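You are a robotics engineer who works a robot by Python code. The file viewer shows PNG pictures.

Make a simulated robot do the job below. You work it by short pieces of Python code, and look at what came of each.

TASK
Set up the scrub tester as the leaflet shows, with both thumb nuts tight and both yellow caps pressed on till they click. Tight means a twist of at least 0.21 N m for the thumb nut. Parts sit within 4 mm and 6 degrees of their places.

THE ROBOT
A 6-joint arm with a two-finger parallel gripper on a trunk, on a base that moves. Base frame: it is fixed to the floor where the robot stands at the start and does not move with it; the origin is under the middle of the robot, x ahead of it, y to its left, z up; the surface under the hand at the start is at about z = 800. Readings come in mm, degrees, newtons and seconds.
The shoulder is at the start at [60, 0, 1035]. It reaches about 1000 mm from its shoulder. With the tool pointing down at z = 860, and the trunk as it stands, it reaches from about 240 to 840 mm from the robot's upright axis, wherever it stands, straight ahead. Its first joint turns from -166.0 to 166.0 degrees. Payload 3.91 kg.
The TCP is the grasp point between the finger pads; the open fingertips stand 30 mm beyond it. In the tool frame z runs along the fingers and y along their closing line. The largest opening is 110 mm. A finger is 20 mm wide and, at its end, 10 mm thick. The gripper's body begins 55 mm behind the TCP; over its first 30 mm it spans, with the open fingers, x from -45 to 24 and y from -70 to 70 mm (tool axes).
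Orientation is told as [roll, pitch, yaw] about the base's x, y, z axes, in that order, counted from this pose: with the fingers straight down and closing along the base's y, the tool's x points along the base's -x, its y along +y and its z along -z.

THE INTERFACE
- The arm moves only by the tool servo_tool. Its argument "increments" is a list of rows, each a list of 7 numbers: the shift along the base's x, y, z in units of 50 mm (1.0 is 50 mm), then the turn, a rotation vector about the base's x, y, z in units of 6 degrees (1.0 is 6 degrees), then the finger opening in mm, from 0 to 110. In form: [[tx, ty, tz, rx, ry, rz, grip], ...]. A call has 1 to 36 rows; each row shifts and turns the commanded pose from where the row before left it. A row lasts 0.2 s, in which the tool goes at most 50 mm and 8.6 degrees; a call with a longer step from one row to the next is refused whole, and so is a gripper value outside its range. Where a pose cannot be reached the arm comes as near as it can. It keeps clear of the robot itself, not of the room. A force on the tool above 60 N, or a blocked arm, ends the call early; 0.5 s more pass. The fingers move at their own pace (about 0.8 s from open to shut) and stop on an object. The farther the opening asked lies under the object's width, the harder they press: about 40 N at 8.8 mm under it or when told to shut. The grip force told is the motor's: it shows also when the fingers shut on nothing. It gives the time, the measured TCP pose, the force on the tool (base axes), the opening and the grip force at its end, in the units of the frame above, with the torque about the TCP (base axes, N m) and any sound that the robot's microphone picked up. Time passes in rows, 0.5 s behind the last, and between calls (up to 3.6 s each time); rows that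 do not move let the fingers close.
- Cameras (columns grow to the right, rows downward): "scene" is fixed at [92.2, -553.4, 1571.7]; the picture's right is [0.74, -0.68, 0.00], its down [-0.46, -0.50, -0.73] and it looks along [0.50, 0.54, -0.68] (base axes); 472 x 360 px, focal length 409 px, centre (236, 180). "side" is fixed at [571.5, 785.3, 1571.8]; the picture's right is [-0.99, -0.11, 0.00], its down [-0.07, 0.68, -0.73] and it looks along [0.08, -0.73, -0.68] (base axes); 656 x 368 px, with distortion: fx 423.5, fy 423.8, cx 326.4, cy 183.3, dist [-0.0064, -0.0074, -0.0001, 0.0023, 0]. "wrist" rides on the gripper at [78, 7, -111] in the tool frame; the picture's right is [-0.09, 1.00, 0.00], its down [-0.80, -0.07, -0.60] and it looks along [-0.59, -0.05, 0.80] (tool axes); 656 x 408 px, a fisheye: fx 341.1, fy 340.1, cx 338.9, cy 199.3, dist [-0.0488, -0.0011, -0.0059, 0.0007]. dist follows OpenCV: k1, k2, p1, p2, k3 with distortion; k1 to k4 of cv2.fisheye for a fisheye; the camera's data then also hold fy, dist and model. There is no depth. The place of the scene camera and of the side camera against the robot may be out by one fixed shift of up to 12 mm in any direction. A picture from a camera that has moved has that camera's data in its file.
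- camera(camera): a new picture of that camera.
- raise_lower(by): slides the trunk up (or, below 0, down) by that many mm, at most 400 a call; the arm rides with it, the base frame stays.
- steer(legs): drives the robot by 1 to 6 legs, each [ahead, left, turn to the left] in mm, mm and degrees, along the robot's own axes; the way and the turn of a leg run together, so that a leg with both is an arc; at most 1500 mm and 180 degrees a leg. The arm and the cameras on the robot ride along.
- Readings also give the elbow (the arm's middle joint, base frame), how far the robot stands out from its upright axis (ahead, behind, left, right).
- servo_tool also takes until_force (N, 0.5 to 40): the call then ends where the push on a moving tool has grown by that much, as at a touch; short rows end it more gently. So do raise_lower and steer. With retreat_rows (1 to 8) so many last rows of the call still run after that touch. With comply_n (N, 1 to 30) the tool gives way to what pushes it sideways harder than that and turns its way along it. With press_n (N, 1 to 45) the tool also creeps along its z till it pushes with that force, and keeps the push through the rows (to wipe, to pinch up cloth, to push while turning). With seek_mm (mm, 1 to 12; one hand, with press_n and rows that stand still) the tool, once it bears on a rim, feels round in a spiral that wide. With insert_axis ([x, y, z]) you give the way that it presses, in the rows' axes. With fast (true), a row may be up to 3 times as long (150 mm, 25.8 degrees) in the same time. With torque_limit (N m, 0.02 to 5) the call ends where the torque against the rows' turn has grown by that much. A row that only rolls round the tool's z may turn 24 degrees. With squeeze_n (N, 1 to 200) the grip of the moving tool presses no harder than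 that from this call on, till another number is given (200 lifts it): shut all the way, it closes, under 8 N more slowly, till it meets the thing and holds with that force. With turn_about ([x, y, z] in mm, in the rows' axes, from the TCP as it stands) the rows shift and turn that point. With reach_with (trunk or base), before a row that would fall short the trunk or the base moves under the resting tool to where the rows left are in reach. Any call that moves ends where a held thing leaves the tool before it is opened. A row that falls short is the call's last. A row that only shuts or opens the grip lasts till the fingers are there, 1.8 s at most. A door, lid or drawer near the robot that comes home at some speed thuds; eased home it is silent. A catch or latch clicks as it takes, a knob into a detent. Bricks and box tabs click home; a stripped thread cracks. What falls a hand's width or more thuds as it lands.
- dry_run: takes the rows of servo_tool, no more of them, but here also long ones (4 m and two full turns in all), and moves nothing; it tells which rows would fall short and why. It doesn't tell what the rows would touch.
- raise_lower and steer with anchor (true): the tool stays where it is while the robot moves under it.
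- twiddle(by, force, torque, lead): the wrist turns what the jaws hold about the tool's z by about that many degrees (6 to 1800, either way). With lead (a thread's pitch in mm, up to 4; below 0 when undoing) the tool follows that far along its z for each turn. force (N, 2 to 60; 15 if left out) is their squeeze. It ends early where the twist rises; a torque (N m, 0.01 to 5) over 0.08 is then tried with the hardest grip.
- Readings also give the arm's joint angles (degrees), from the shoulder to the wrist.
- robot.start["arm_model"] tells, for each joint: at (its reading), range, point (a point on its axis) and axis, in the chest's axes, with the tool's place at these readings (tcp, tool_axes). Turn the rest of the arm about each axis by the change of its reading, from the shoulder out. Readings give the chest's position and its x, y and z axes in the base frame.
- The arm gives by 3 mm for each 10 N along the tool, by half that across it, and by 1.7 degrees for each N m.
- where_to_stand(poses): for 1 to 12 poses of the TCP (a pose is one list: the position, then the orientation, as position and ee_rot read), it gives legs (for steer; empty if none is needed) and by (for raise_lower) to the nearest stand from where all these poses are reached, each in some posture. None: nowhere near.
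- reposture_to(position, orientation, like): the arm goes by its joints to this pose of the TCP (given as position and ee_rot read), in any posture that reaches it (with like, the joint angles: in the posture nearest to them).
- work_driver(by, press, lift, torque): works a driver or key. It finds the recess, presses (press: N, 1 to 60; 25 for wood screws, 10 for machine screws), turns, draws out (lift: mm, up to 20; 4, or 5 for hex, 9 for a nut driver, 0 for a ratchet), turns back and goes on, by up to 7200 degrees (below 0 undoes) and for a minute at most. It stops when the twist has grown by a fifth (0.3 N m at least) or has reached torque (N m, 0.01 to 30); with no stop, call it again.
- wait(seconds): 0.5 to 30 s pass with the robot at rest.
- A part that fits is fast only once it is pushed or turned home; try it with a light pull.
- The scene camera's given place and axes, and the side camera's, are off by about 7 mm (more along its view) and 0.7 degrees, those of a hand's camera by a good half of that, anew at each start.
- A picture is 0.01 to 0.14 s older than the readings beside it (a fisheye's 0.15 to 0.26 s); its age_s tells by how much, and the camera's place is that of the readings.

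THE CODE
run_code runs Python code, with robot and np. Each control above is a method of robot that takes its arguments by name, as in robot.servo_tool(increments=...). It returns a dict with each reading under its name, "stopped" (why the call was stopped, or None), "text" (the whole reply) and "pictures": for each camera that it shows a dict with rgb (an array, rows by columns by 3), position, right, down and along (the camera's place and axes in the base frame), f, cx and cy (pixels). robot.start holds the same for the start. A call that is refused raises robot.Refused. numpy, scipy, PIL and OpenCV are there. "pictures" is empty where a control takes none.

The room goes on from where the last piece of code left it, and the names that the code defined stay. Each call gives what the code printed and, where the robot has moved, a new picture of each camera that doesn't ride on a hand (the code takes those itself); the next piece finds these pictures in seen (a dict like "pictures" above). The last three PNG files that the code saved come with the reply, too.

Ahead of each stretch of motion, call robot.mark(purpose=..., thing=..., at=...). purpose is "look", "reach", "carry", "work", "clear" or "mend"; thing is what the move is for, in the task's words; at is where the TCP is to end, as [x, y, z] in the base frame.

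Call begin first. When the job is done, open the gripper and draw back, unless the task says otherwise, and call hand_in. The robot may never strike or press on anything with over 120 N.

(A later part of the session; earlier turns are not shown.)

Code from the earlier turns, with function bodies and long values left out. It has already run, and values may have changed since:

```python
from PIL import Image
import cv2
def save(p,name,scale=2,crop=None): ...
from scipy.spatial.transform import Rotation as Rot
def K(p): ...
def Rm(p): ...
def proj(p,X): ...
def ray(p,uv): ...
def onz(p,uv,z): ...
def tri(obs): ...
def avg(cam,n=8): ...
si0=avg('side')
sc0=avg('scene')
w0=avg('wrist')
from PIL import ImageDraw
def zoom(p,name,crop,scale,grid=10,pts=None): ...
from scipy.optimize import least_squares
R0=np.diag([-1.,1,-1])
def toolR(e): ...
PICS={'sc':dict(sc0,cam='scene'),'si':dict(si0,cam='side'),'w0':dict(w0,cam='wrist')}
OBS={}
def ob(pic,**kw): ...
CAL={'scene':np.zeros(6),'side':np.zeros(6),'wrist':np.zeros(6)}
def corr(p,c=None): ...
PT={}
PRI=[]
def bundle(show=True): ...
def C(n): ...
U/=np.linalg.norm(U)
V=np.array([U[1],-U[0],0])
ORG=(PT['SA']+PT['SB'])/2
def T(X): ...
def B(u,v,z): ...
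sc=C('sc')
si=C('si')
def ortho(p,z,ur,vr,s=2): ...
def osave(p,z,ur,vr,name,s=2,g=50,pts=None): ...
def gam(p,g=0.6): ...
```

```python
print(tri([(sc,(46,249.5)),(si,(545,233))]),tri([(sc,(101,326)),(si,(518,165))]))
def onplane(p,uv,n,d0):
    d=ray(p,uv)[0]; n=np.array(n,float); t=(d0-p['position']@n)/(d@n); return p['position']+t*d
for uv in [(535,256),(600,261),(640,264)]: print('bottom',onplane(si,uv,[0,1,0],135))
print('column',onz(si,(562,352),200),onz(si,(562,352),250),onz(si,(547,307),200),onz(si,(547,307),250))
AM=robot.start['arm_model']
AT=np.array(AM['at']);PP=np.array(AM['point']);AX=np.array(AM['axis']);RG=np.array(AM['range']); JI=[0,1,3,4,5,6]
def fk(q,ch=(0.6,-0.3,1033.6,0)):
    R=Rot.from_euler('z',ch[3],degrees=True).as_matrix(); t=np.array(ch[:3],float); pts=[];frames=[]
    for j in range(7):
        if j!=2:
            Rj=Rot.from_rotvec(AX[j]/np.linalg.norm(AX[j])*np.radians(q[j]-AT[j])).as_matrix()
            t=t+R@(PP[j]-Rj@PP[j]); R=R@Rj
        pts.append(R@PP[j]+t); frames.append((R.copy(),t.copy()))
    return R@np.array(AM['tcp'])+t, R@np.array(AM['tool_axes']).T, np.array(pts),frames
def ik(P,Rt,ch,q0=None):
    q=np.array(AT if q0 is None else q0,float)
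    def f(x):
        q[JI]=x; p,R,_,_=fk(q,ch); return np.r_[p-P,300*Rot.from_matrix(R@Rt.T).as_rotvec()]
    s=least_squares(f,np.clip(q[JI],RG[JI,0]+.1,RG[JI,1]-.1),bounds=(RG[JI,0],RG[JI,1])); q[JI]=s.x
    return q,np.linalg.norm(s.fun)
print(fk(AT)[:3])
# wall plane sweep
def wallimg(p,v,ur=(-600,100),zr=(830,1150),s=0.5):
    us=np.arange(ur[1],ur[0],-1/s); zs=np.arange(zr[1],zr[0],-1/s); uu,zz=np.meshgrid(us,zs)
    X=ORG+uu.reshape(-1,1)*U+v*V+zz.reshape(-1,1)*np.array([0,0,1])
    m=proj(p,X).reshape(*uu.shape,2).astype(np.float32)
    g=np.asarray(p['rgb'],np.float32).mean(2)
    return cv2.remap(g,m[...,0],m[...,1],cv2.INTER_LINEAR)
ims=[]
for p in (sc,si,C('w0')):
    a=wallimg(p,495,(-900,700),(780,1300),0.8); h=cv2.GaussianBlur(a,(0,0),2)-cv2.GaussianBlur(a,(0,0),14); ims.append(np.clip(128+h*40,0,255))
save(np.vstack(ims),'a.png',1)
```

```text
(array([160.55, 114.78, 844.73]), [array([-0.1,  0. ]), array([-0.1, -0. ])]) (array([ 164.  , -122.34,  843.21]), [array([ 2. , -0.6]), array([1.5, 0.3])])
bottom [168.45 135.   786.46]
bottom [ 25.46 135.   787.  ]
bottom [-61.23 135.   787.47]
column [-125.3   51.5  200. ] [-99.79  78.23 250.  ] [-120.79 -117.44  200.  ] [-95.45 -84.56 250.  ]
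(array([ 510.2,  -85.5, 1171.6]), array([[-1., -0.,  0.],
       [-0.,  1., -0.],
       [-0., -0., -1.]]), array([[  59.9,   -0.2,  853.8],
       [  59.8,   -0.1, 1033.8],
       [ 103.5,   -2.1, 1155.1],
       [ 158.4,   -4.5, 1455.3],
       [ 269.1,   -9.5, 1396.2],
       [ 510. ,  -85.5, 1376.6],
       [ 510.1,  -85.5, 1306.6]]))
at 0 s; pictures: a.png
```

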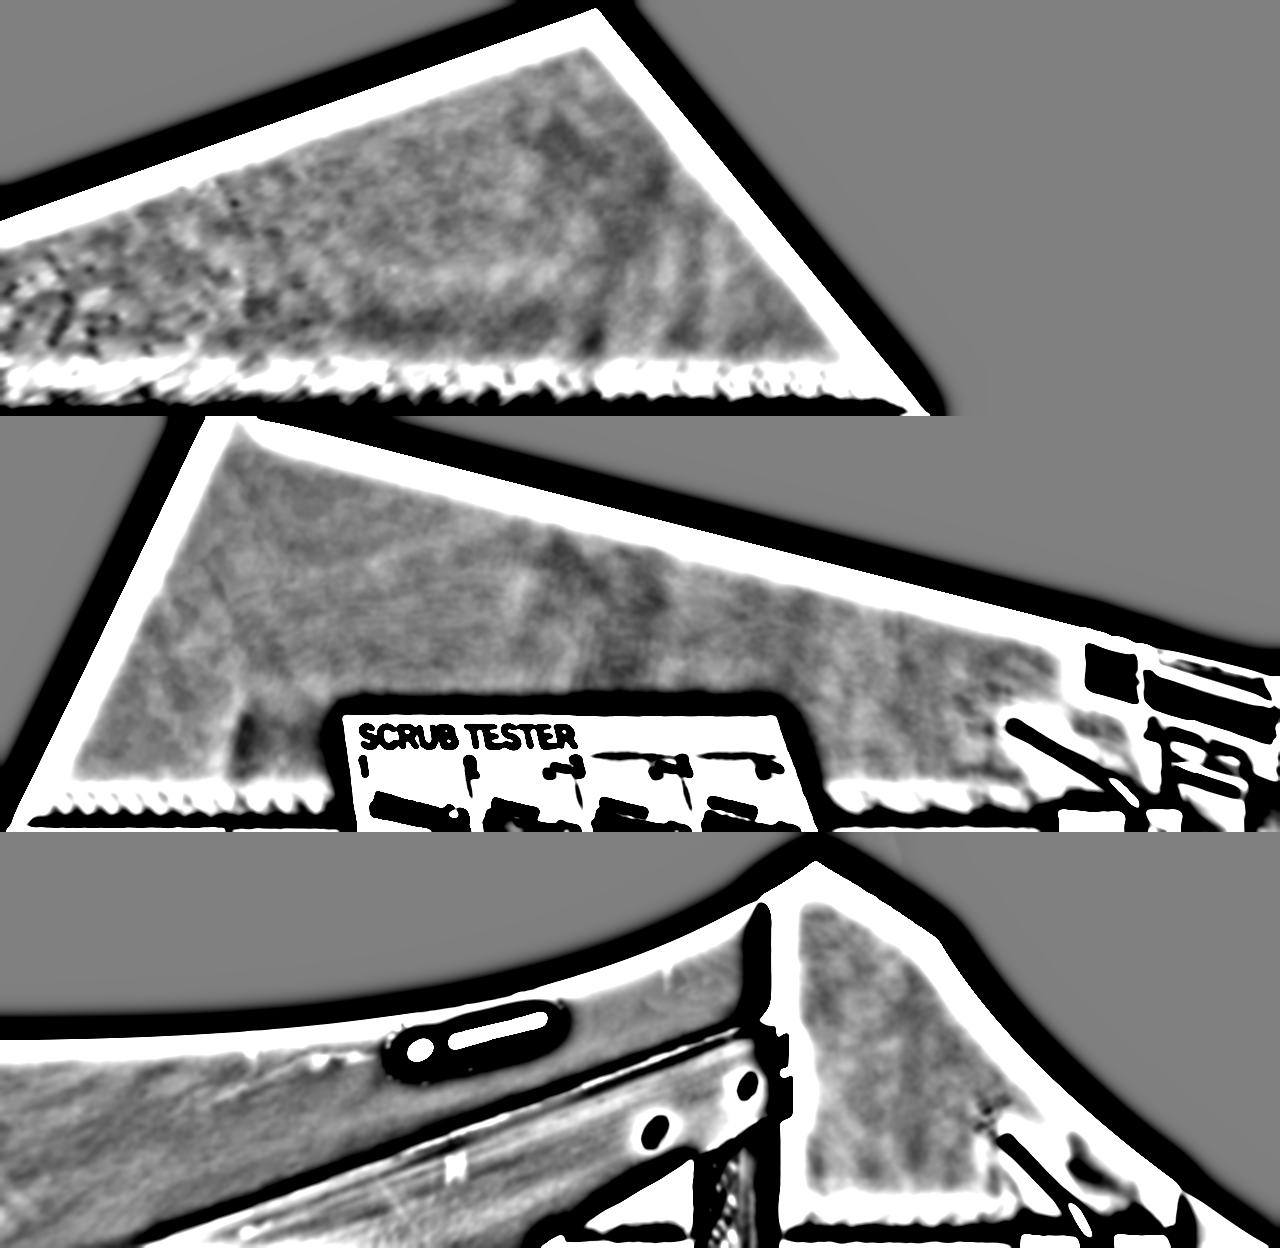

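```python
best=[]
for v in range(470,530,4):
    hs=[]
    for p in (sc,si):
        a=wallimg(p,v,(-160,80),(1000,1120),0.5); h=cv2.GaussianBlur(a,(0,0),1.5)-cv2.GaussianBlur(a,(0,0),12); hs.append((h-h.mean())/h.std())
    best.append((v,round(float((hs[0]*hs[1]).mean()),2)))
print(best)
from scipy.spatial.transform import Slerp
ST={'r':robot.start}
def cur(): r=ST['r']; return np.array(r['position'],float),toolR(r['ee_rot'])
def rep(r,tag=''):
    ST['r']=r
    print(tag,'t',r['time_s'],'pos',r['position'],'T',T(r['position']),'rot',r['ee_rot'],'F',r['contact_force'],'M',r['ft_torque'],'gap',r['finger_gap'],r['finger_force'],'stop',r['stopped'],{k:v for k,v in r.items() if 'sound' in k})
    return r
YU=np.degrees(np.arctan2(U[1],U[0])); YV=YU-90
def RY(yaw,axis=None,deg=0):
    R=toolR([0,0,yaw])
    return R if axis is None else Rot.from_rotvec(np.array(axis)*np.radians(deg)).as_matrix()@R
GR={'g':110.}
def plan(wps,step=40,rstep=7.5,blend=40,start=None):
    # wps: (pos,R or None,grip or None); rounded corners, eased ends
    p0,R_=cur() if start is None else start
    P=[p0];Rs=[R_];G=[GR['g']]
    for w in wps:
        P.append(np.array(w[0],float)); Rs.append(w[1] if len(w)>1 and w[1] is not None else Rs[-1]); G.append(w[2] if len(w)>2 and w[2] is not None else G[-1])
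    P=np.array(P); RR=Rot.from_matrix(np.array(Rs))
    L=np.maximum(np.maximum(np.linalg.norm(np.diff(P,axis=0),axis=1),np.degrees((RR[1:]*RR[:-1].inv()).magnitude())*step/rstep),1e-3)
    s=np.r_[0,np.cumsum(L)]; sl=Slerp(s,RR)
    def lin(x): return np.array([np.interp(x,s,P[:,i]) for i in range(3)])
    def pos(x):
        for i in range(1,len(s)-1):
            b=min(blend,L[i-1]/2,L[i]/2)
            if abs(x-s[i])<b:
                t=(x-s[i]+b)/(2*b); return (1-t)**2*lin(s[i]-b)+2*t*(1-t)*P[i]+t*t*lin(s[i]+b)
        return lin(x)
    n=1
    while True:
        w=np.minimum(1,np.minimum(np.arange(1,n+1),np.arange(n,0,-1))/2.5)
        if w.sum()*step>=s[-1]: break
        n+=1
    xs=np.minimum(np.cumsum(w)/w.sum()*s[-1],s[-1])
    return [(p0,R_,G[0])]+[(pos(x),sl(x).as_matrix(),float(np.interp(x,s,G))) for x in xs]
def rows_of(tr):
    return [[float(x) for x in (*((b[0]-a[0])/50),*(np.degrees(Rot.from_matrix(b[1]@a[1].T).as_rotvec())/6),b[2])] for a,b in zip(tr[:-1],tr[1:])]
def go(wps,step=40,rstep=7.5,blend=40,hold=0,**kw):
    rows=rows_of(plan(wps,step,rstep,blend)); rows+=[[0,0,0,0,0,0,rows[-1][6]]]*hold
    for i in range(0,len(rows),36):
        r=robot.servo_tool(increments=rows[i:i+36],**kw); GR['g']=rows[i:i+36][-1][6]; rep(r)
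        if r['stopped']: break
    return r
def grip(g,n=1,**kw):
    GR['g']=float(g); return rep(robot.servo_tool(increments=[[0,0,0,0,0,0,float(g)]]*n,**kw),'grip')
def mark(p,t,at): robot.mark(purpose=p,thing=t,at=[float(x) for x in at])
def wpic(name,n=5):
    robot.camera(camera='wrist'); p=avg('wrist',n); p['cam']='wrist'; p['tcp'],p['R']=cur(); PICS[name]=p; return corr(p)
PICS['w0']['tcp'],PICS['w0']['R']=cur()
mark('reach','green plate',B(-262,195,828))
r=go([(B(-240,130,1020),RY(YV+12),84)])
w=wpic('w1'); save(w,'a.png',2)
r=go([(B(-262,190,900),RY(YV),76)])
w=wpic('w2'); save(w,'b.png',2)
print(r['text'])
```

```text
[(470, 0.43), (474, 0.51), (478, 0.59), (482, 0.69), (486, 0.79), (490, 0.89), (494, 0.95), (498, 0.95), (502, 0.89), (506, 0.8), (510, 0.41), (514, -0.06), (518, -0.16), (522, -0.21), (526, -0.25)]
 t 3.0 pos [526.6, -208.3, 1021.4] T [-238.29  129.69 1021.4 ] rot [0.2, 0.0, -26.3] F [0.5, 0.1, -0.3] M [-0.01, 0.01, 0.01] gap 83.0 0.1 stop None {}
 t 4.5 pos [556.1, -264.6, 900.9] T [-264.08  187.78  900.9 ] rot [-0.1, -0.1, -38.4] F [-0.7, -0.1, -0.4] M [0.0, -0.02, -0.03] gap 77.0 0.0 stop None {}
time_s: 4.5
position: [556.1, -264.6, 900.9]
ee_rot: [-0.1, -0.1, -38.4]
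contact_force: [-0.7, -0.1, -0.4]
ft_torque: [0.0, -0.02, -0.03]
finger_gap: 77.0
finger_force: 0.0
joint angles: [21.3, 49.0, 0.0, 76.3, -0.1, 54.5, 17.2]
elbow: [328.9, -107.5, 1357.7]
joints allow a turn about the tool's z of: [150.0, -190.0]
trunk travel left (down, up): [-450.0, 90.0]
robot x, y, heading: [2.9, 0.4, 0.3]
stands out: [636.0, 280.0, 280.0, 323.0]
chest position: [1.2, -0.1, 1034.6]
chest axes: [[1.0, 0.0, -0.0015], [0.0, 1.0, 0.0009], [0.0015, -0.0009, 1.0]]
at 4 s; pictures: scene, side, a.png, b.png
```

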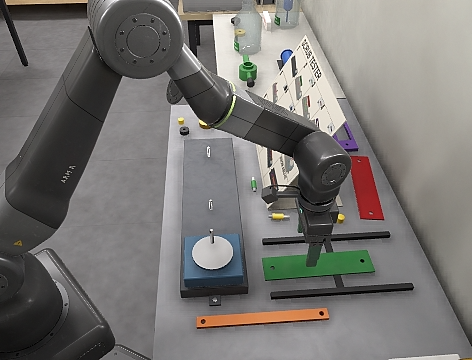

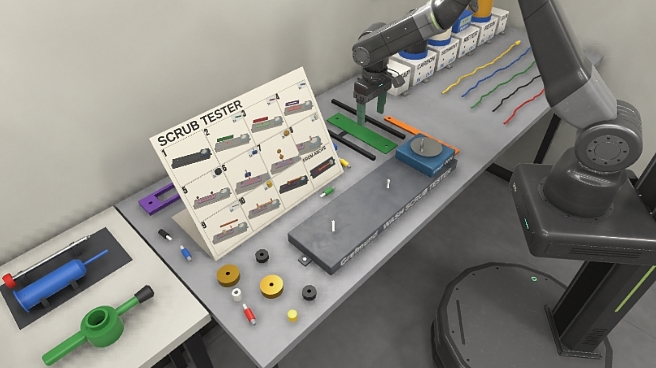

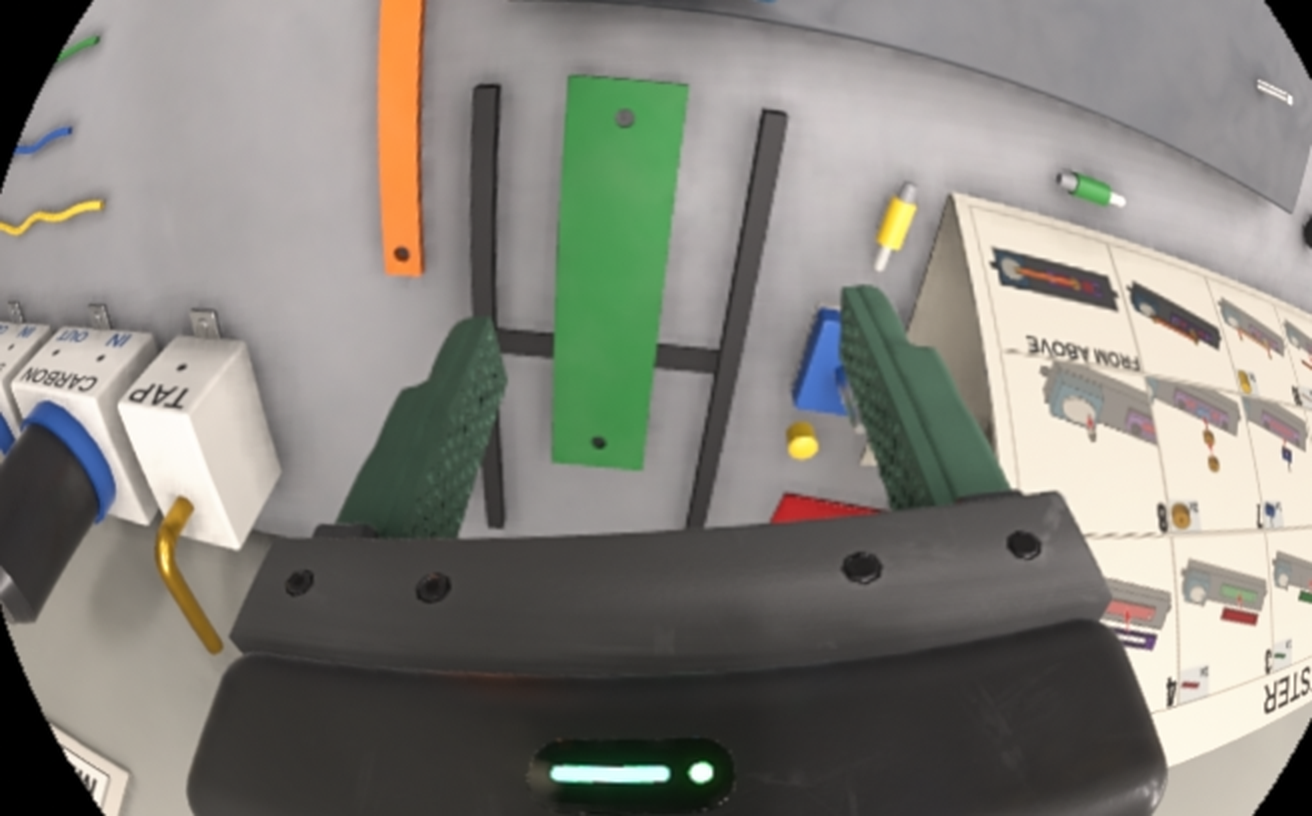

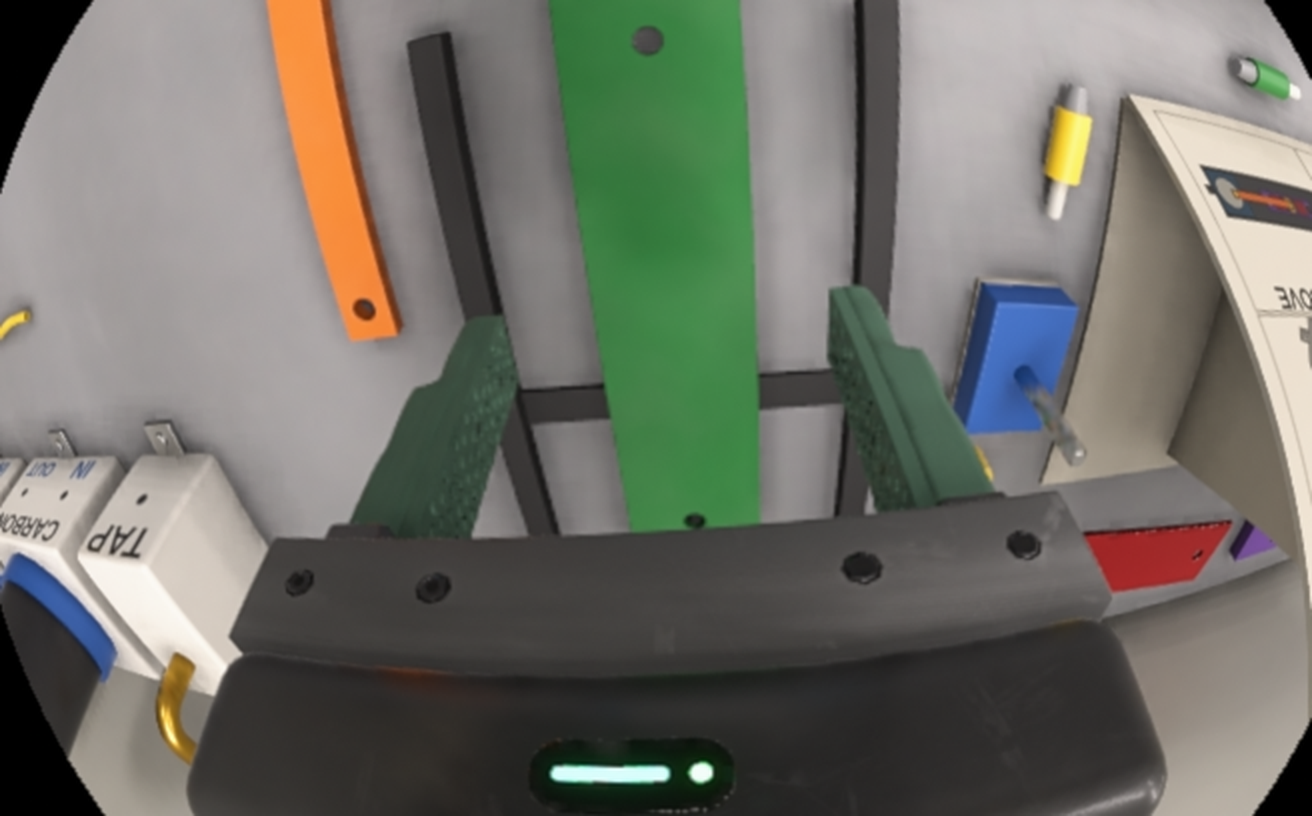

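```python
PICS['sc2']=dict(avg('scene'),cam='scene'); PICS['si2']=dict(avg('side'),cam='side'); Q2=ST['r']['joint angles']
def fkr(r):
    p,R,_,_=fk(r['joint angles'],(0,0,0,0)); A=np.array(r['chest axes']).T
    return A@p+r['chest position']
print(fkr(robot.start),robot.start['position'],fkr(ST['r']),ST['r']['position'])
def sheet(items,name,hw=12,s=10,cols=6):
    tiles=[]
    for pic,lab,uv in items:
        p=PICS[pic]; a=np.asarray(p['rgb'],np.float32)
        g=(np.arange(2*hw*s)-hw*s+.5)/s; mx,my=np.meshgrid((g+uv[0]).astype(np.float32),(g+uv[1]).astype(np.float32))
        t=np.clip(cv2.remap(a,mx,my,cv2.INTER_CUBIC),0,255); t=255*(t/255)**.8
        im=Image.fromarray(t.astype(np.uint8)); d=ImageDraw.Draw(im); c=hw*s
        d.line([c-4,c,c+4,c],fill=(255,0,255)); d.line([c,c-4,c,c+4],fill=(255,0,255)); d.text((2,2),f"{pic} {lab} {uv[0]:.1f},{uv[1]:.1f}",fill=(0,255,255)); tiles.append(np.array(im))
    while len(tiles)%cols: tiles.append(tiles[0]*0)
    Image.fromarray(np.vstack([np.hstack(tiles[i:i+cols]) for i in range(0,len(tiles),cols)])).save(name)
def samp(p,uv):
    uv=np.asarray(uv,np.float32); sh=uv.shape[:-1]
    from scipy.ndimage import map_coordinates
    a=np.asarray(p['rgb'],float); return np.stack([map_coordinates(a[...,c],[uv[...,1].ravel(),uv[...,0].ravel()],order=3,mode='nearest') for c in range(3)],-1).reshape(*sh,3)
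def ell(pic,uv,r0,lo=.5,hi=1.6,ang=None):
    # centre of a round thing by its strongest radial edge
    p=PICS[pic]; c=np.array(uv,float)
    for it in range(3):
        th=np.radians(np.arange(0,360,10) if ang is None else ang); rr=np.arange(r0*lo,r0*hi,.1); d=np.c_[np.cos(th),np.sin(th)]
        a=samp(p,c+d[:,None]*rr[None,:,None]); g=np.linalg.norm(np.gradient(a,axis=1),axis=2); e=c+d*rr[g.argmax(1)][:,None]
        E=cv2.fitEllipse(e.astype(np.float32)); c=np.array(E[0])
    return c,np.array(E[1])
its=[]
for pic,k,uv,r0 in [('w0','G1',(240.9,54.3),3.3),('w0','G2',(191.9,157.7),2.6),('w0','O2',(157.5,69.3),2.6),('w1','G1',(312,58.5),4.7),('w1','G2',(299,220.7),3.5),('w1','O2',(200.5,126.3),3.8),('w2','G1',(323.5,19.8),7.5),('w2','G2',(347,260),4.3),('w2','O2',(181.7,154),5.4)]:
    c,ax=ell(pic,uv,r0); print(pic,k,c,ax); its.append((pic,k,c)); OBS[(pic,k)]=c
for pic,ks in [('w1',['Gc1','Gc2','Gc3','Gc4','capA','SP','SB','SBb']),('w2',['SP'])]:
    for k in ks: its.append((pic,k,proj(C(pic),PT[k])[0]))
sheet(its,'a.png')
zoom(gam(C('sc2')),'b.png',(140,40,400,290),5,20); zoom(gam(C('si2')),'c.png',(320,0,500,150),8,20)
```

```text
[ 510.08  -85.76 1170.75] [511.2, -86.5, 1171.9] [ 555.94 -263.26  900.29] [556.1, -264.6, 900.9]
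w0 G1 [241.47  54.17] [4.76 5.28]
w0 G2 [191.99 157.72] [4.29 5.37]
w0 O2 [157.56  69.35] [4.42 5.39]
w1 G1 [312.14  58.74] [ 9.4  10.14]
w1 G2 [298.82 221.06] [5.82 6.76]
w1 O2 [200.38 126.71] [6.8 7.9]
w2 G1 [323.57  19.91] [15.05 15.94]
w2 G2 [346.93 259.97] [ 7.35 10.27]
w2 O2 [181.72 154.3 ] [ 9.79 12.05]
at 4 s; pictures: a.png, b.png, c.png
```

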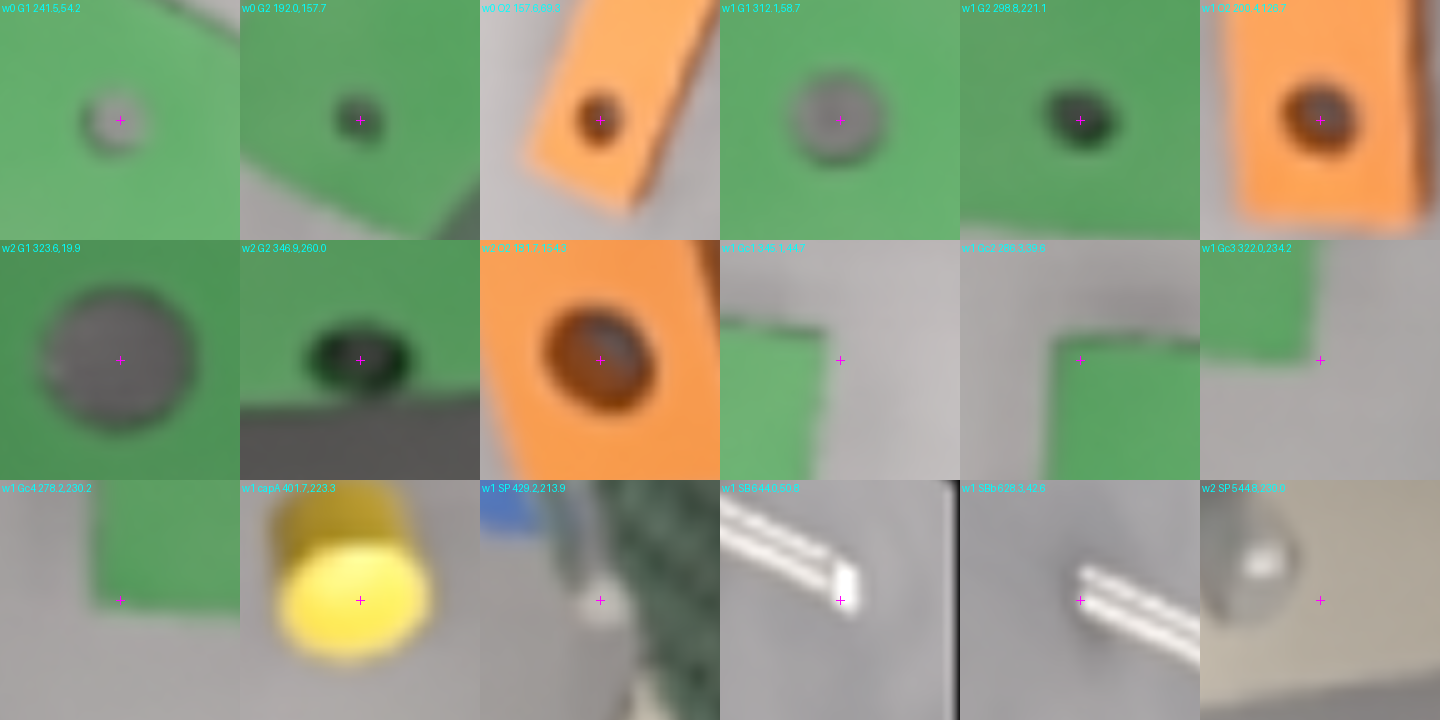

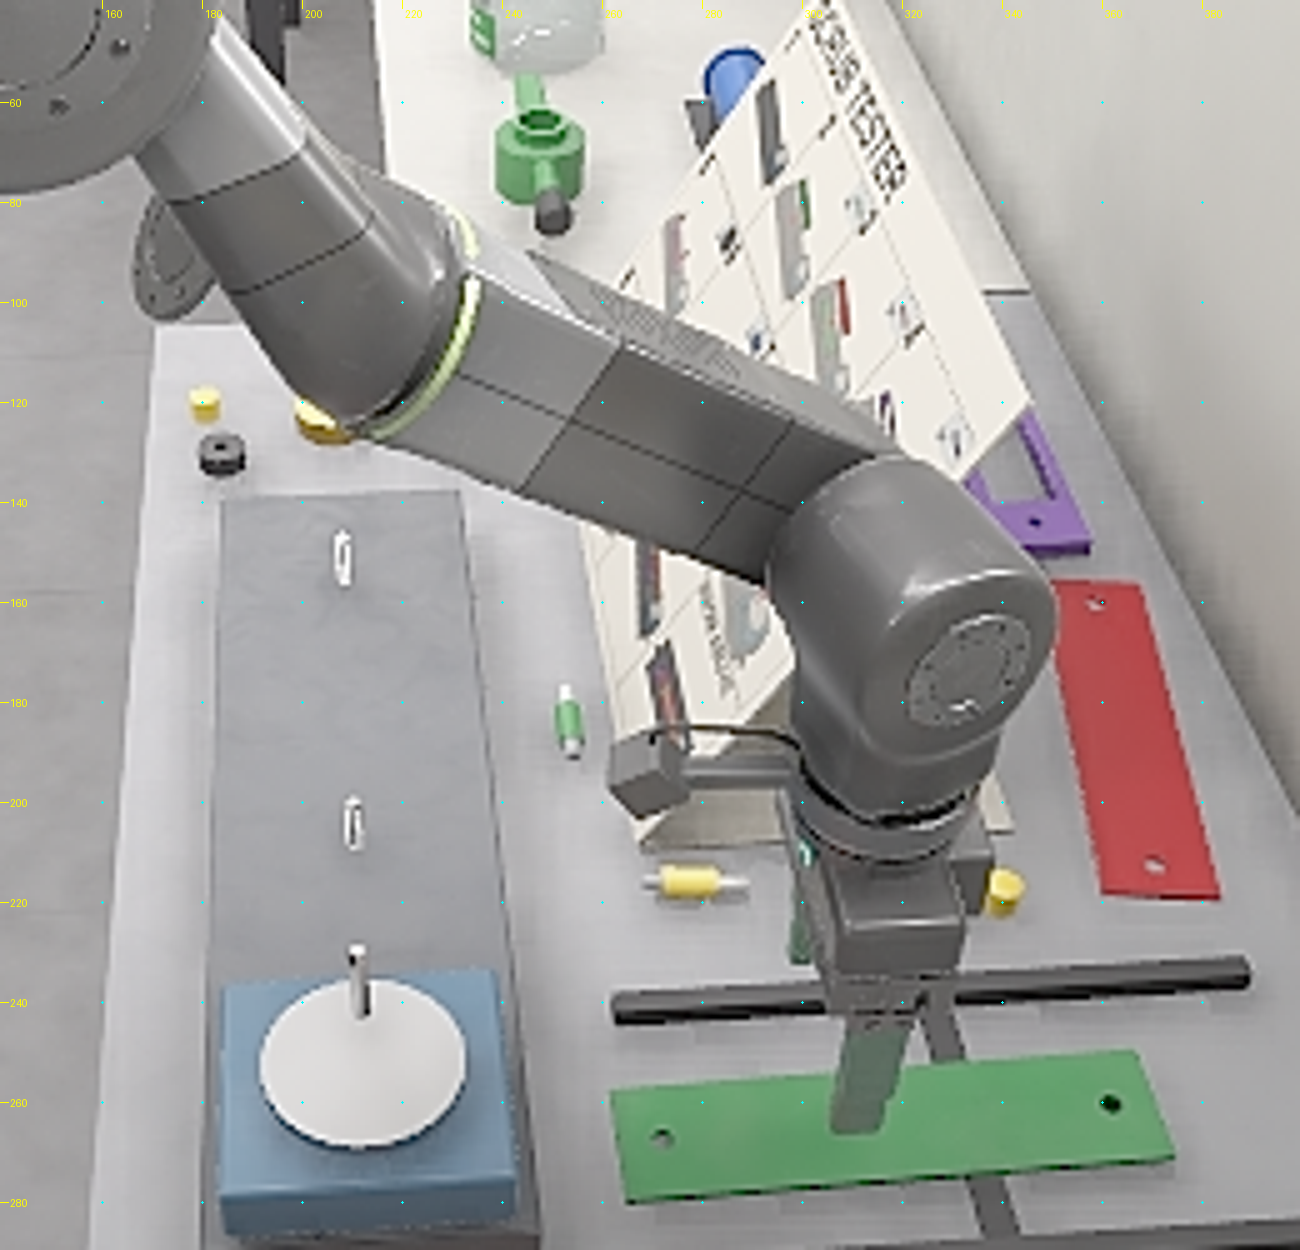

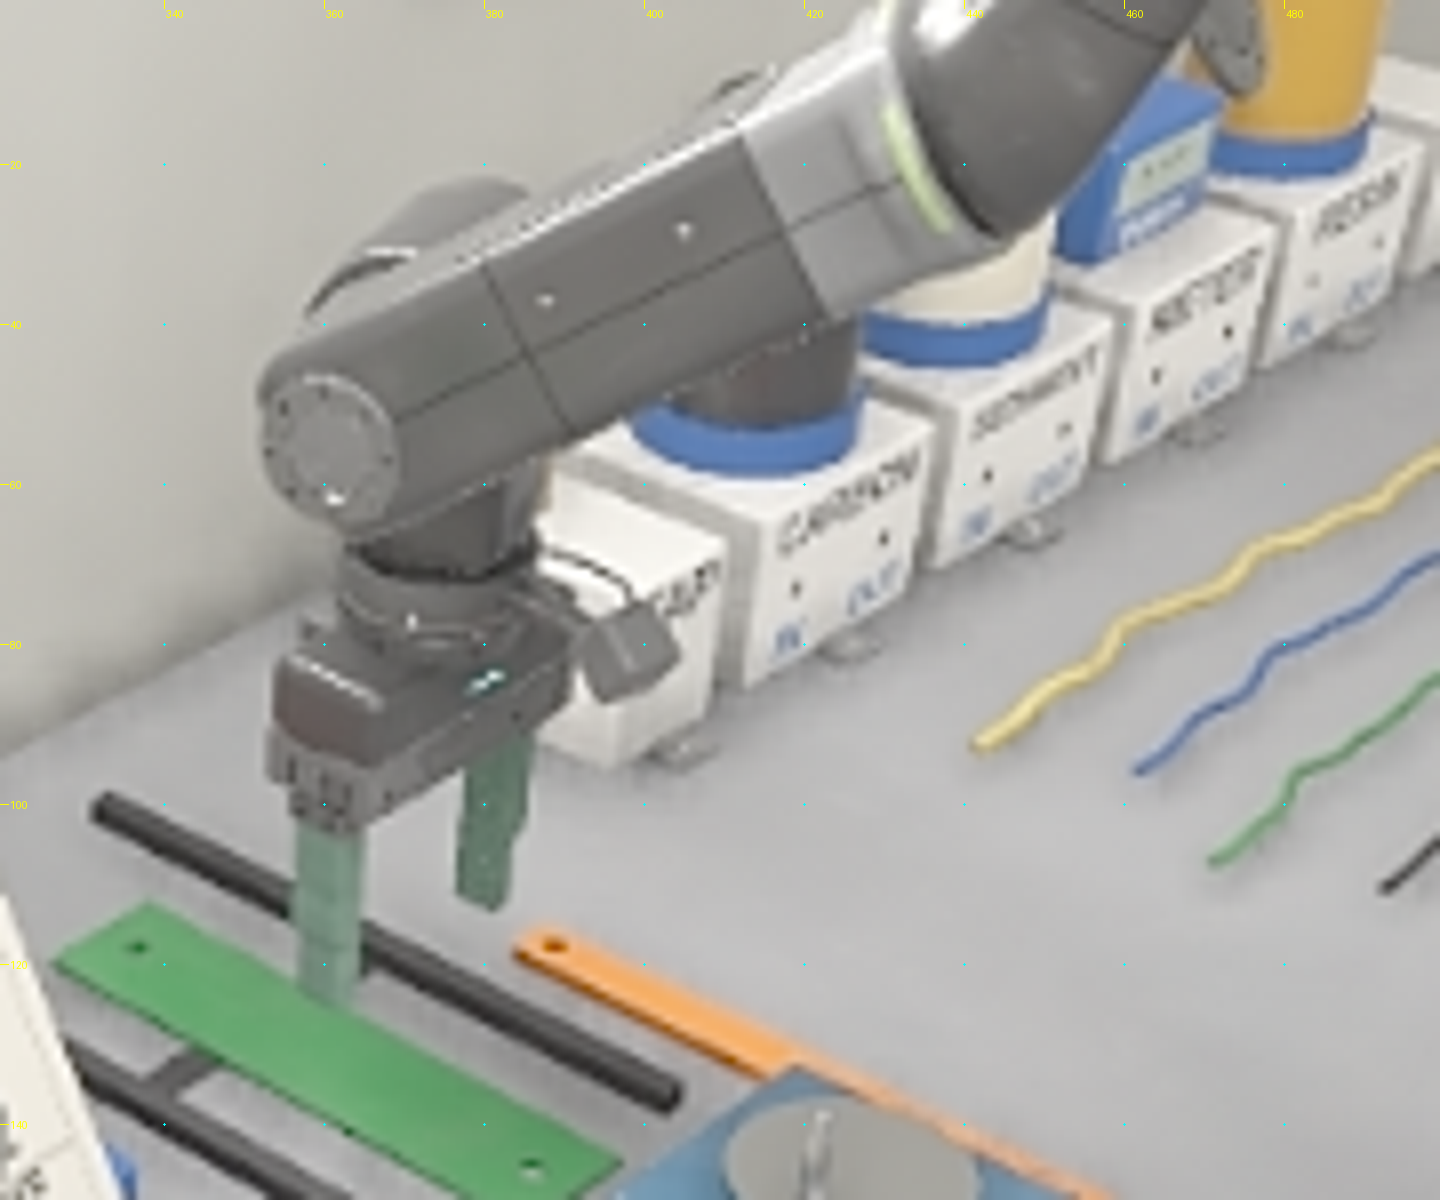

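```python
ob('w1',Gc1=(343.7,41.9),Gc2=(283.7,37.4),Gc3=(320.8,234.7),Gc4=(275.4,231.0),capA=(401.0,223.3),SP=(429.5,213.9),SB=(644.5,48.9),SBb=(628.6,41.3))
ob('w2',SP=(537.5,226.6)); OBS[('w0','G1')]=np.array([240.9,54.4])
def toolcam(pic,c=None):
    p=PICS[pic]; q=corr(p,c); R=p['R']; q=dict(q); q['position']=R.T@(q['position']-p['tcp'])
    for k in ('right','down','along'): q[k]=R.T@q[k]
    return q
its=[]
for pic,g in [('w0',110),('w1',84),('w2',76)]:
    tc=toolcam(pic,np.zeros(6)); print(tc['position'],tc['right']*100,tc['along']*100)
    for x,s in [(10,-1),(-10,-1),(10,1),(-10,1)]: its.append((pic,f'{x},{s}',proj(tc,[x,s*g/2,30])[0]))
for uv in [(149.5,290.7),(216,293.5),(431,283),(511.5,272)]:
    c,ax=ell('w2',uv,7.5,.7,1.4); its.append(('w2','s',c)); print(c,ax,onplane(tc,c,[1,0,0],22))
sheet(its,'a.png',cols=4,hw=14)
```

```text
[  78.19    8.4  -110.46] [-8.7  99.62  0.09] [-59.18  -5.25  80.44]
[  77.88    6.96 -111.08] [-8.89 99.6   0.17] [-59.42  -5.44  80.25]
[  76.81    9.21 -110.55] [-8.79 99.61 -0.13] [-59.21  -5.12  80.42]
[149.31 291.14] [11.04 16.36] [ 22.   -41.29 -67.84]
[215.99 293.65] [14.59 18.13] [ 22.   -22.55 -67.68]
[430.67 283.52] [15.74 20.  ] [ 22.    23.33 -67.53]
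[511.58 272.25] [13.7 18.1] [ 22.    42.21 -67.48]
at 4 s; pictures: a.png
```

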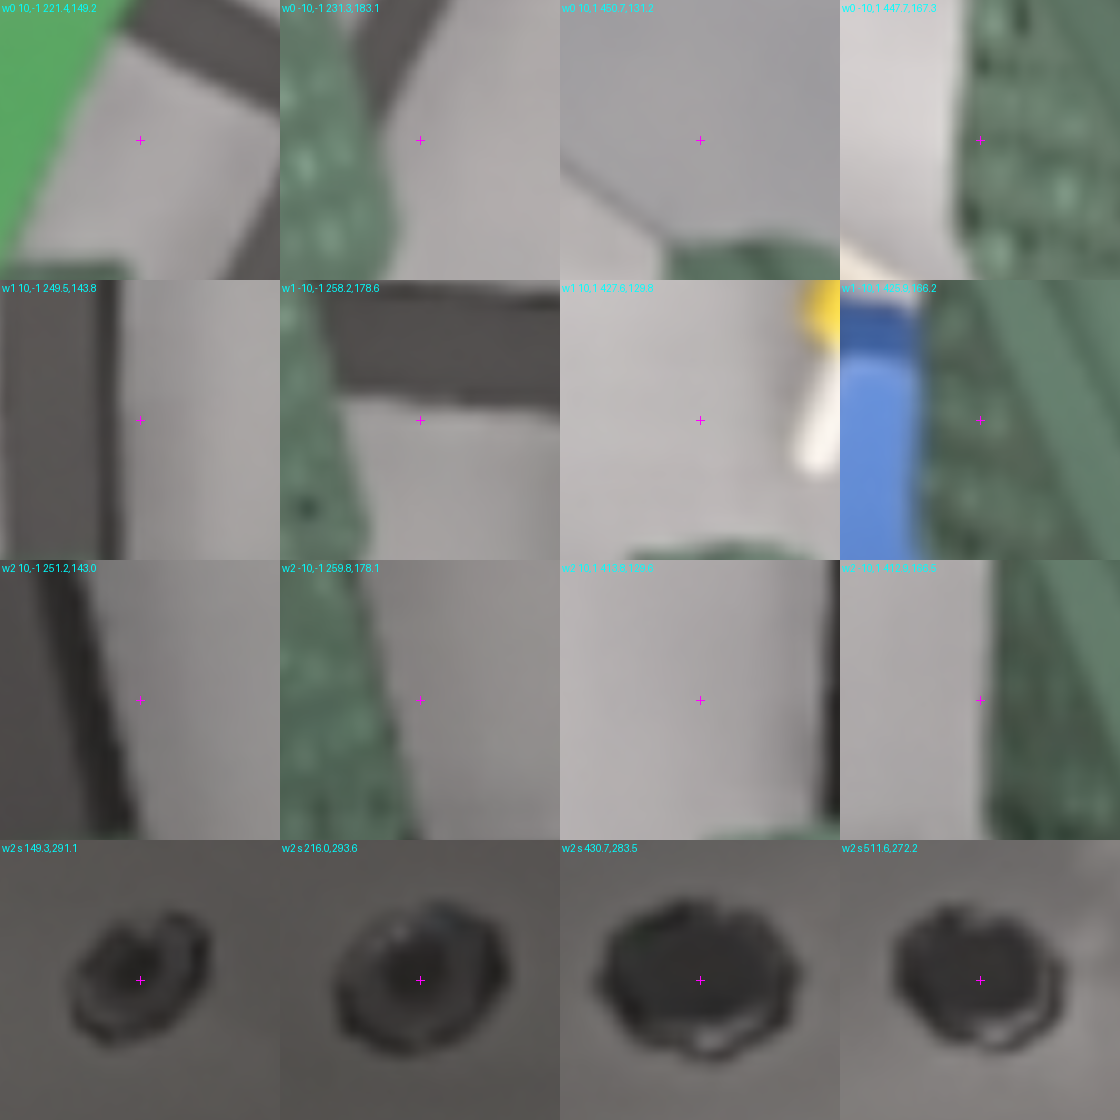

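```python
a_=np.radians(5.05); b_=np.arccos(.8037)
MN=dict(w0); MN['cam']='wrist'; MN['position']=np.array([78,6.9,-110.8]); MN['right']=np.array([-np.sin(a_),np.cos(a_),0]); MN['along']=np.array([-np.sin(b_)*np.cos(a_),-np.sin(b_)*np.sin(a_),np.cos(b_)]); MN['down']=np.cross(MN['along'],MN['right'])
def camtool(p):
    R=Rm(p).T@Rm(MN); return p['position']-R@MN['position'],R
TIPS=[('w0',10,-1,(220.1,161.3)),('w0',-10,-1,(229.3,194.0)),('w0',10,1,(447.2,141.6)),('w0',-10,1,(444.6,176.3)),('w2',10,-1,(250.8,157.8)),('w2',10,1,(414.5,143.8))]
sheet([(p,'',uv) for p,x,s,uv in TIPS]+[('w1','',(246,158.4)),('w1','',(420.5,143.6)),('w1','',(253.5,191)),('w2','',(259.5,192))],'a.png',cols=5)
PE={}
def C(n):
    p=PICS[n]
    if n in PE: p=perr(p,PE[n])
    return corr(p)
def perr(p,e):
    q=dict(p); D=Rot.from_rotvec(np.radians(e[3:])).as_matrix(); q['position']=p['position']+e[:3]
    for k in ('right','down','along'): q[k]=D@p[k]
    return q
def tipres(Q,c):
    tc=corr(MN,c['wrist']); return np.concatenate([(proj(tc,[x,s*{'w0':55,'w2':38.2}[p],30])[0]-uv)/1.5 for p,x,s,uv in TIPS])
PRI[:]=[tipres]
SIG={}
def bundle(show=True,sp=0.5,sr=0.07):
    names=sorted({k for _,k in OBS if sum(1 for (_,k2) in OBS if k2==k)>=2}); idx={n:i for i,n in enumerate(names)}
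    by={p:[k for (p2,k) in OBS if p2==p and k in idx] for p in PICS}; by={p:k for p,k in by.items() if k}
    ws=[p for p in by if PICS[p]['cam']=='wrist']; o=18+6*len(ws)
    x0=list(CAL['scene'])+list(CAL['side'])+list(CAL['wrist'])
    for p in ws: x0+=list(PE.get(p,np.zeros(6)))
    for n in names: x0+=list(PT[n] if n in PT else tri([(C(p),uv) for (p,k),uv in OBS.items() if k==n])[0])
    UV={p:np.array([OBS[(p,k)] for k in ks]) for p,ks in by.items()}; SG={p:np.array([SIG.get((p,k),SIG.get(k,0.4)) for k in ks])[:,None] for p,ks in by.items()}
    def res(x,det=False):
        c={'scene':x[:6],'side':x[6:12],'wrist':x[12:18]}; P=x[o:].reshape(-1,3); r=[];D={}; E=x[18:o].reshape(-1,6)
        for p,ks in by.items():
            q=PICS[p] if p not in ws else perr(PICS[p],E[ws.index(p)])
            e=proj(corr(q,c[q['cam']]),P[[idx[k] for k in ks]])-UV[p]; r.append((e/SG[p]).ravel())
            if det:
                for k,ee in zip(ks,e): D[(p,k)]=ee
        r+=[x[:6]/[8,8,10,.6,.6,.6],x[6:12]/[8,8,10,.6,.6,.6],x[12:18]/[3,3,4,.35,.35,.35],(E/[sp,sp,sp,sr,sr,sr]).ravel()]
        Q={n:P[i] for n,i in idx.items()}
        for f in PRI: r.append(np.atleast_1d(f(Q,c)))
        return D if det else np.concatenate(r)
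    s=least_squares(res,x0,loss='soft_l1',f_scale=1.5,max_nfev=40,x_scale='jac')
    x=s.x; CAL.update({'scene':x[:6],'side':x[6:12],'wrist':x[12:18]}); D=res(x,True)
    for i,p in enumerate(ws): PE[p]=x[18+6*i:24+6*i]
    for n,i in idx.items():
        PT[n]=x[o:].reshape(-1,3)[i]
        if show is True or (show and n in show): print(n,T(PT[n]),' '.join(f"{p}:{np.round(e,1)}" for (p,k),e in D.items() if k==n))
    print(CAL,s.cost); print({p:PE[p] for p in ws[-6:]})
bundle()
print(tipres(None,CAL)*1.5)
```

```text
CP [-235.7    -6.04  902.12] sc:[-0.  0.] si:[-0.1 -0. ]
CPb [-237.58   -7.09  861.31] sc:[-0.  0.] si:[-0.1 -0. ]
G1 [-262.93  125.65  792.78] sc:[ 0.2 -0.1] si:[-0.   0.4] w0:[0.4 0.4] w1:[0.1 0.9] w2:[-0.5 -0.4]
G2 [-263.44  329.33  797.18] sc:[ 0.1 -0.1] si:[ 0.  -0.2] w0:[-0.4 -0.1] w1:[-0.3  0. ] w2:[ 0.4 -0.2]
Gc1 [-234.46  104.54  790.64] sc:[-0.5 -0.1] si:[0.1 0.2] w0:[-0.  -0.1] w1:[-0.1  0.3]
Gc2 [-293.16  104.97  791.06] sc:[-0. -0.] si:[0.1 0.1] w0:[-0.1 -0.2] w1:[0.1 0.2]
Gc3 [-233.43  350.48  795.44] sc:[-0.1 -0.1] si:[-0.4 -0.2] w1:[-0.1 -0.2]
Gc4 [-292.59  349.39  797.22] sc:[ 0.2 -0. ] si:[ 0.1 -0.4] w0:[-0.5  0.1] w1:[ 0.4 -0.5]
N1 [251.53 -77.8  806.72] sc:[ 0.2 -0.2] si:[0. 0.] w0:[-0.  -0.1]
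N2 [260.25  67.4  807.01] sc:[-0.2 -0.2] si:[0.1 0.1] w0:[-0.2  0.1]
O2 [-382.35  208.35  795.67] sc:[-0.1  0. ] si:[0.2 0.2] w0:[-0.  -0.4] w1:[0.2 0.1] w2:[-0.   0.2]
R1 [-118.52  396.83  791.45] sc:[-0.2  0.2] w0:[-0.   0.2]
SA [-99.53  -5.63 848.82] sc:[-0.   0.3] si:[-0.2 -0.3] w0:[ 0.2 -0. ]
SAb [-100.8    -6.42  819.44] sc:[ 0.1 -0. ] si:[0.1 0. ]
SB [102.36  -5.46 850.61] sc:[-0.1  0.4] si:[ 0.1 -0.1] w0:[0.1 0.1] w1:[-0.   0.1]
SBb [103.38  -5.75 817.88] sc:[0.1 0. ] si:[-0.1 -0. ] w1:[ 0.1 -0.1]
SP [-128.37  250.55  859.89] sc:[0.4 0. ] w0:[0.5 0. ] w1:[-0.8 -0.5] w2:[0.3 0.2]
SPC [360.72  27.62 809.05] sc:[-0.1  0.1] si:[0.2 0.1] w0:[-0.   0.3]
TC [ 418.36 -126.68  788.17] sc:[0.2 0. ] w0:[ 0.1 -0.1]
W1 [295.51  -7.67 804.97] sc:[-0.1  0.1] si:[-0.1 -0. ] w0:[ 0. -0.]
W2 [343.59  82.05 804.83] sc:[ 0.  -0.1] si:[-0. -0.] w0:[-0.  -0.1]
capA [-135.35  312.44  803.84] sc:[-0.  -0.1] w0:[0.  0.1] w1:[-0.1 -0.1]
capB [310.12 -90.   803.46] sc:[-0.1 -0.3] si:[-0.1 -0. ] w0:[-0.2 -0.1]
{'scene': array([-0.74, 10.37,  1.22,  0.57, -0.25, -0.05]), 'side': array([-2.52,  6.31, -7.48, -0.13,  0.3 , -0.24]), 'wrist': array([ 2.41, -5.1 , -1.  , -0.27, -0.07, -0.14])} 40.99956997154556
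{'w0': array([-0.1 ,  0.29,  0.28,  0.01, -0.01, -0.03]), 'w1': array([ 0.77, -1.58, -3.9 , -0.03, -0.  , -0.03]), 'w2': array([-0.52,  0.46,  0.69,  0.03,  0.02,  0.07])}
[-0.66 -0.76  0.37 -0.32  0.76  0.3   0.34  1.09  0.53 -0.94 -0.88 -0.24]
at 4 s; pictures: a.png
```

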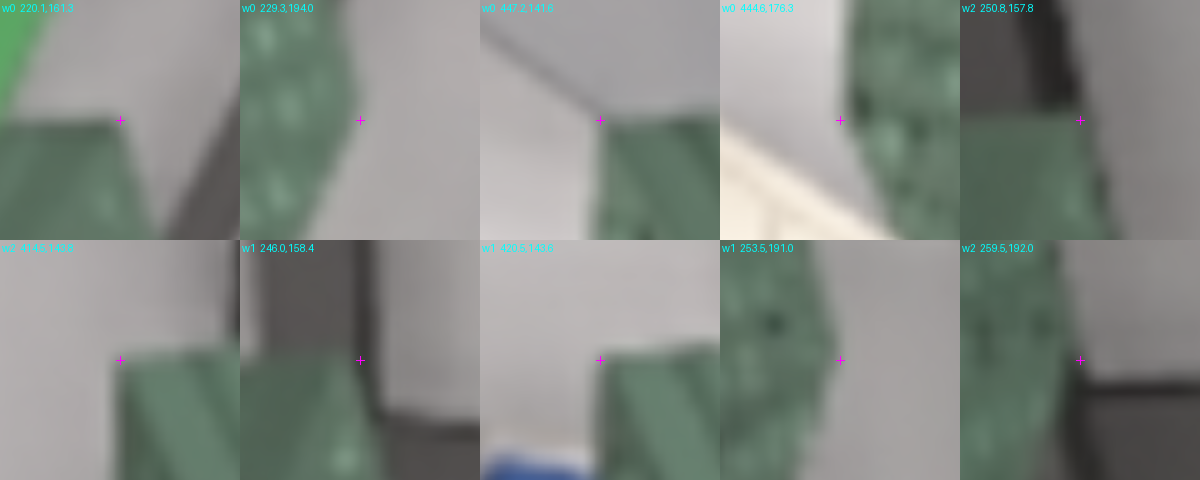

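```python
w=wpic('w2b')
print({k:v for k,v in PICS['w2b'].items() if k not in('rgb','R')}); print({k:v for k,v in PICS['w2'].items() if k not in('rgb','R')})
for k,uv,r0 in [('G1',(323.5,19.8),7.5),('G2',(347,260),4.3),('O2',(181.7,154),5.4)]:
    print(ell('w2b',uv,r0)[0],OBS[('w2',k)])
for i in range(4):
    r=robot.camera(camera='wrist'); p=r['pictures']['wrist']; PICS['tmp']=dict(p,cam='wrist'); print(p['age_s'],p['position'],ell('tmp',(181.7,154),5.4)[0],list(r.keys()))
```

```text
{'position': array([ 501.6, -209.4, 1011.3]), 'right': array([ 0.69,  0.73, -0.  ]), 'down': array([ 0.58, -0.55,  0.6 ]), 'along': array([ 0.43, -0.41, -0.8 ]), 'f': 341.1, 'cx': 338.9, 'cy': 199.3, 'fy': 340.1, 'dist': array([-0.05, -0.  , -0.01,  0.  ]), 'model': 'fisheye', 'age_s': 0.244, 'cam': 'wrist', 'tcp': array([ 556.1, -264.6,  900.9])}
{'position': array([ 501.6, -209.4, 1011.3]), 'right': array([ 0.69,  0.73, -0.  ]), 'down': array([ 0.58, -0.55,  0.6 ]), 'along': array([ 0.43, -0.41, -0.8 ]), 'f': 341.1, 'cx': 338.9, 'cy': 199.3, 'fy': 340.1, 'dist': array([-0.05, -0.  , -0.01,  0.  ]), 'model': 'fisheye', 'age_s': 0.244, 'cam': 'wrist', 'tcp': array([ 556.1, -264.6,  900.9])}
[323.57  19.89] [323.57  19.91]
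[346.9  259.96] [346.93 259.97]
[181.73 154.31] [181.72 154.3 ]
0.244 [ 501.6 -209.4 1011.3] [181.72 154.28] ['stopped', 'text', 'taken', 'pictures']
0.244 [ 501.6 -209.4 1011.3] [181.72 154.3 ] ['stopped', 'text', 'taken', 'pictures']
0.244 [ 501.6 -209.4 1011.3] [181.73 154.3 ] ['stopped', 'text', 'taken', 'pictures']
0.244 [ 501.6 -209.4 1011.3] [181.72 154.31] ['stopped', 'text', 'taken', 'pictures']
at 4 s; pictures: none, as the robot has not moved
```

```python
r=rep(robot.wait(seconds=0.5)); print(r['joint angles'],fkr(r))
w=wpic('w2b'); print(camtool(PICS['w2b'])[0],camtool(PICS['w2'])[0])
for k,uv,r0 in [('G1',(323.5,19.8),7.5),('G2',(347,260),4.3),('O2',(181.7,154),5.4)]:
    print(ell('w2b',uv,r0)[0],OBS[('w2',k)])
```

```text
t 5.0 pos [555.9, -264.3, 901.2] T [-263.97  187.44  901.2 ] rot [-0.1, -0.1, -38.2] F [-0.2, 0.3, -0.8] M [0.04, 0.0, 0.02] gap 77.0 0.1 stop None {}
[21.2, 48.9, 0.0, 76.4, -0.2, 54.4, 17.2] [ 555.98 -262.63  900.88]
[ 558.36 -263.03  900.9 ] [ 558.51 -263.35  900.58]
[323.54  16.14] [323.57  19.91]
[349.59 260.91] [346.93 259.97]
[179.76 155.67] [181.72 154.3 ]
at 5 s; pictures: scene, side
```

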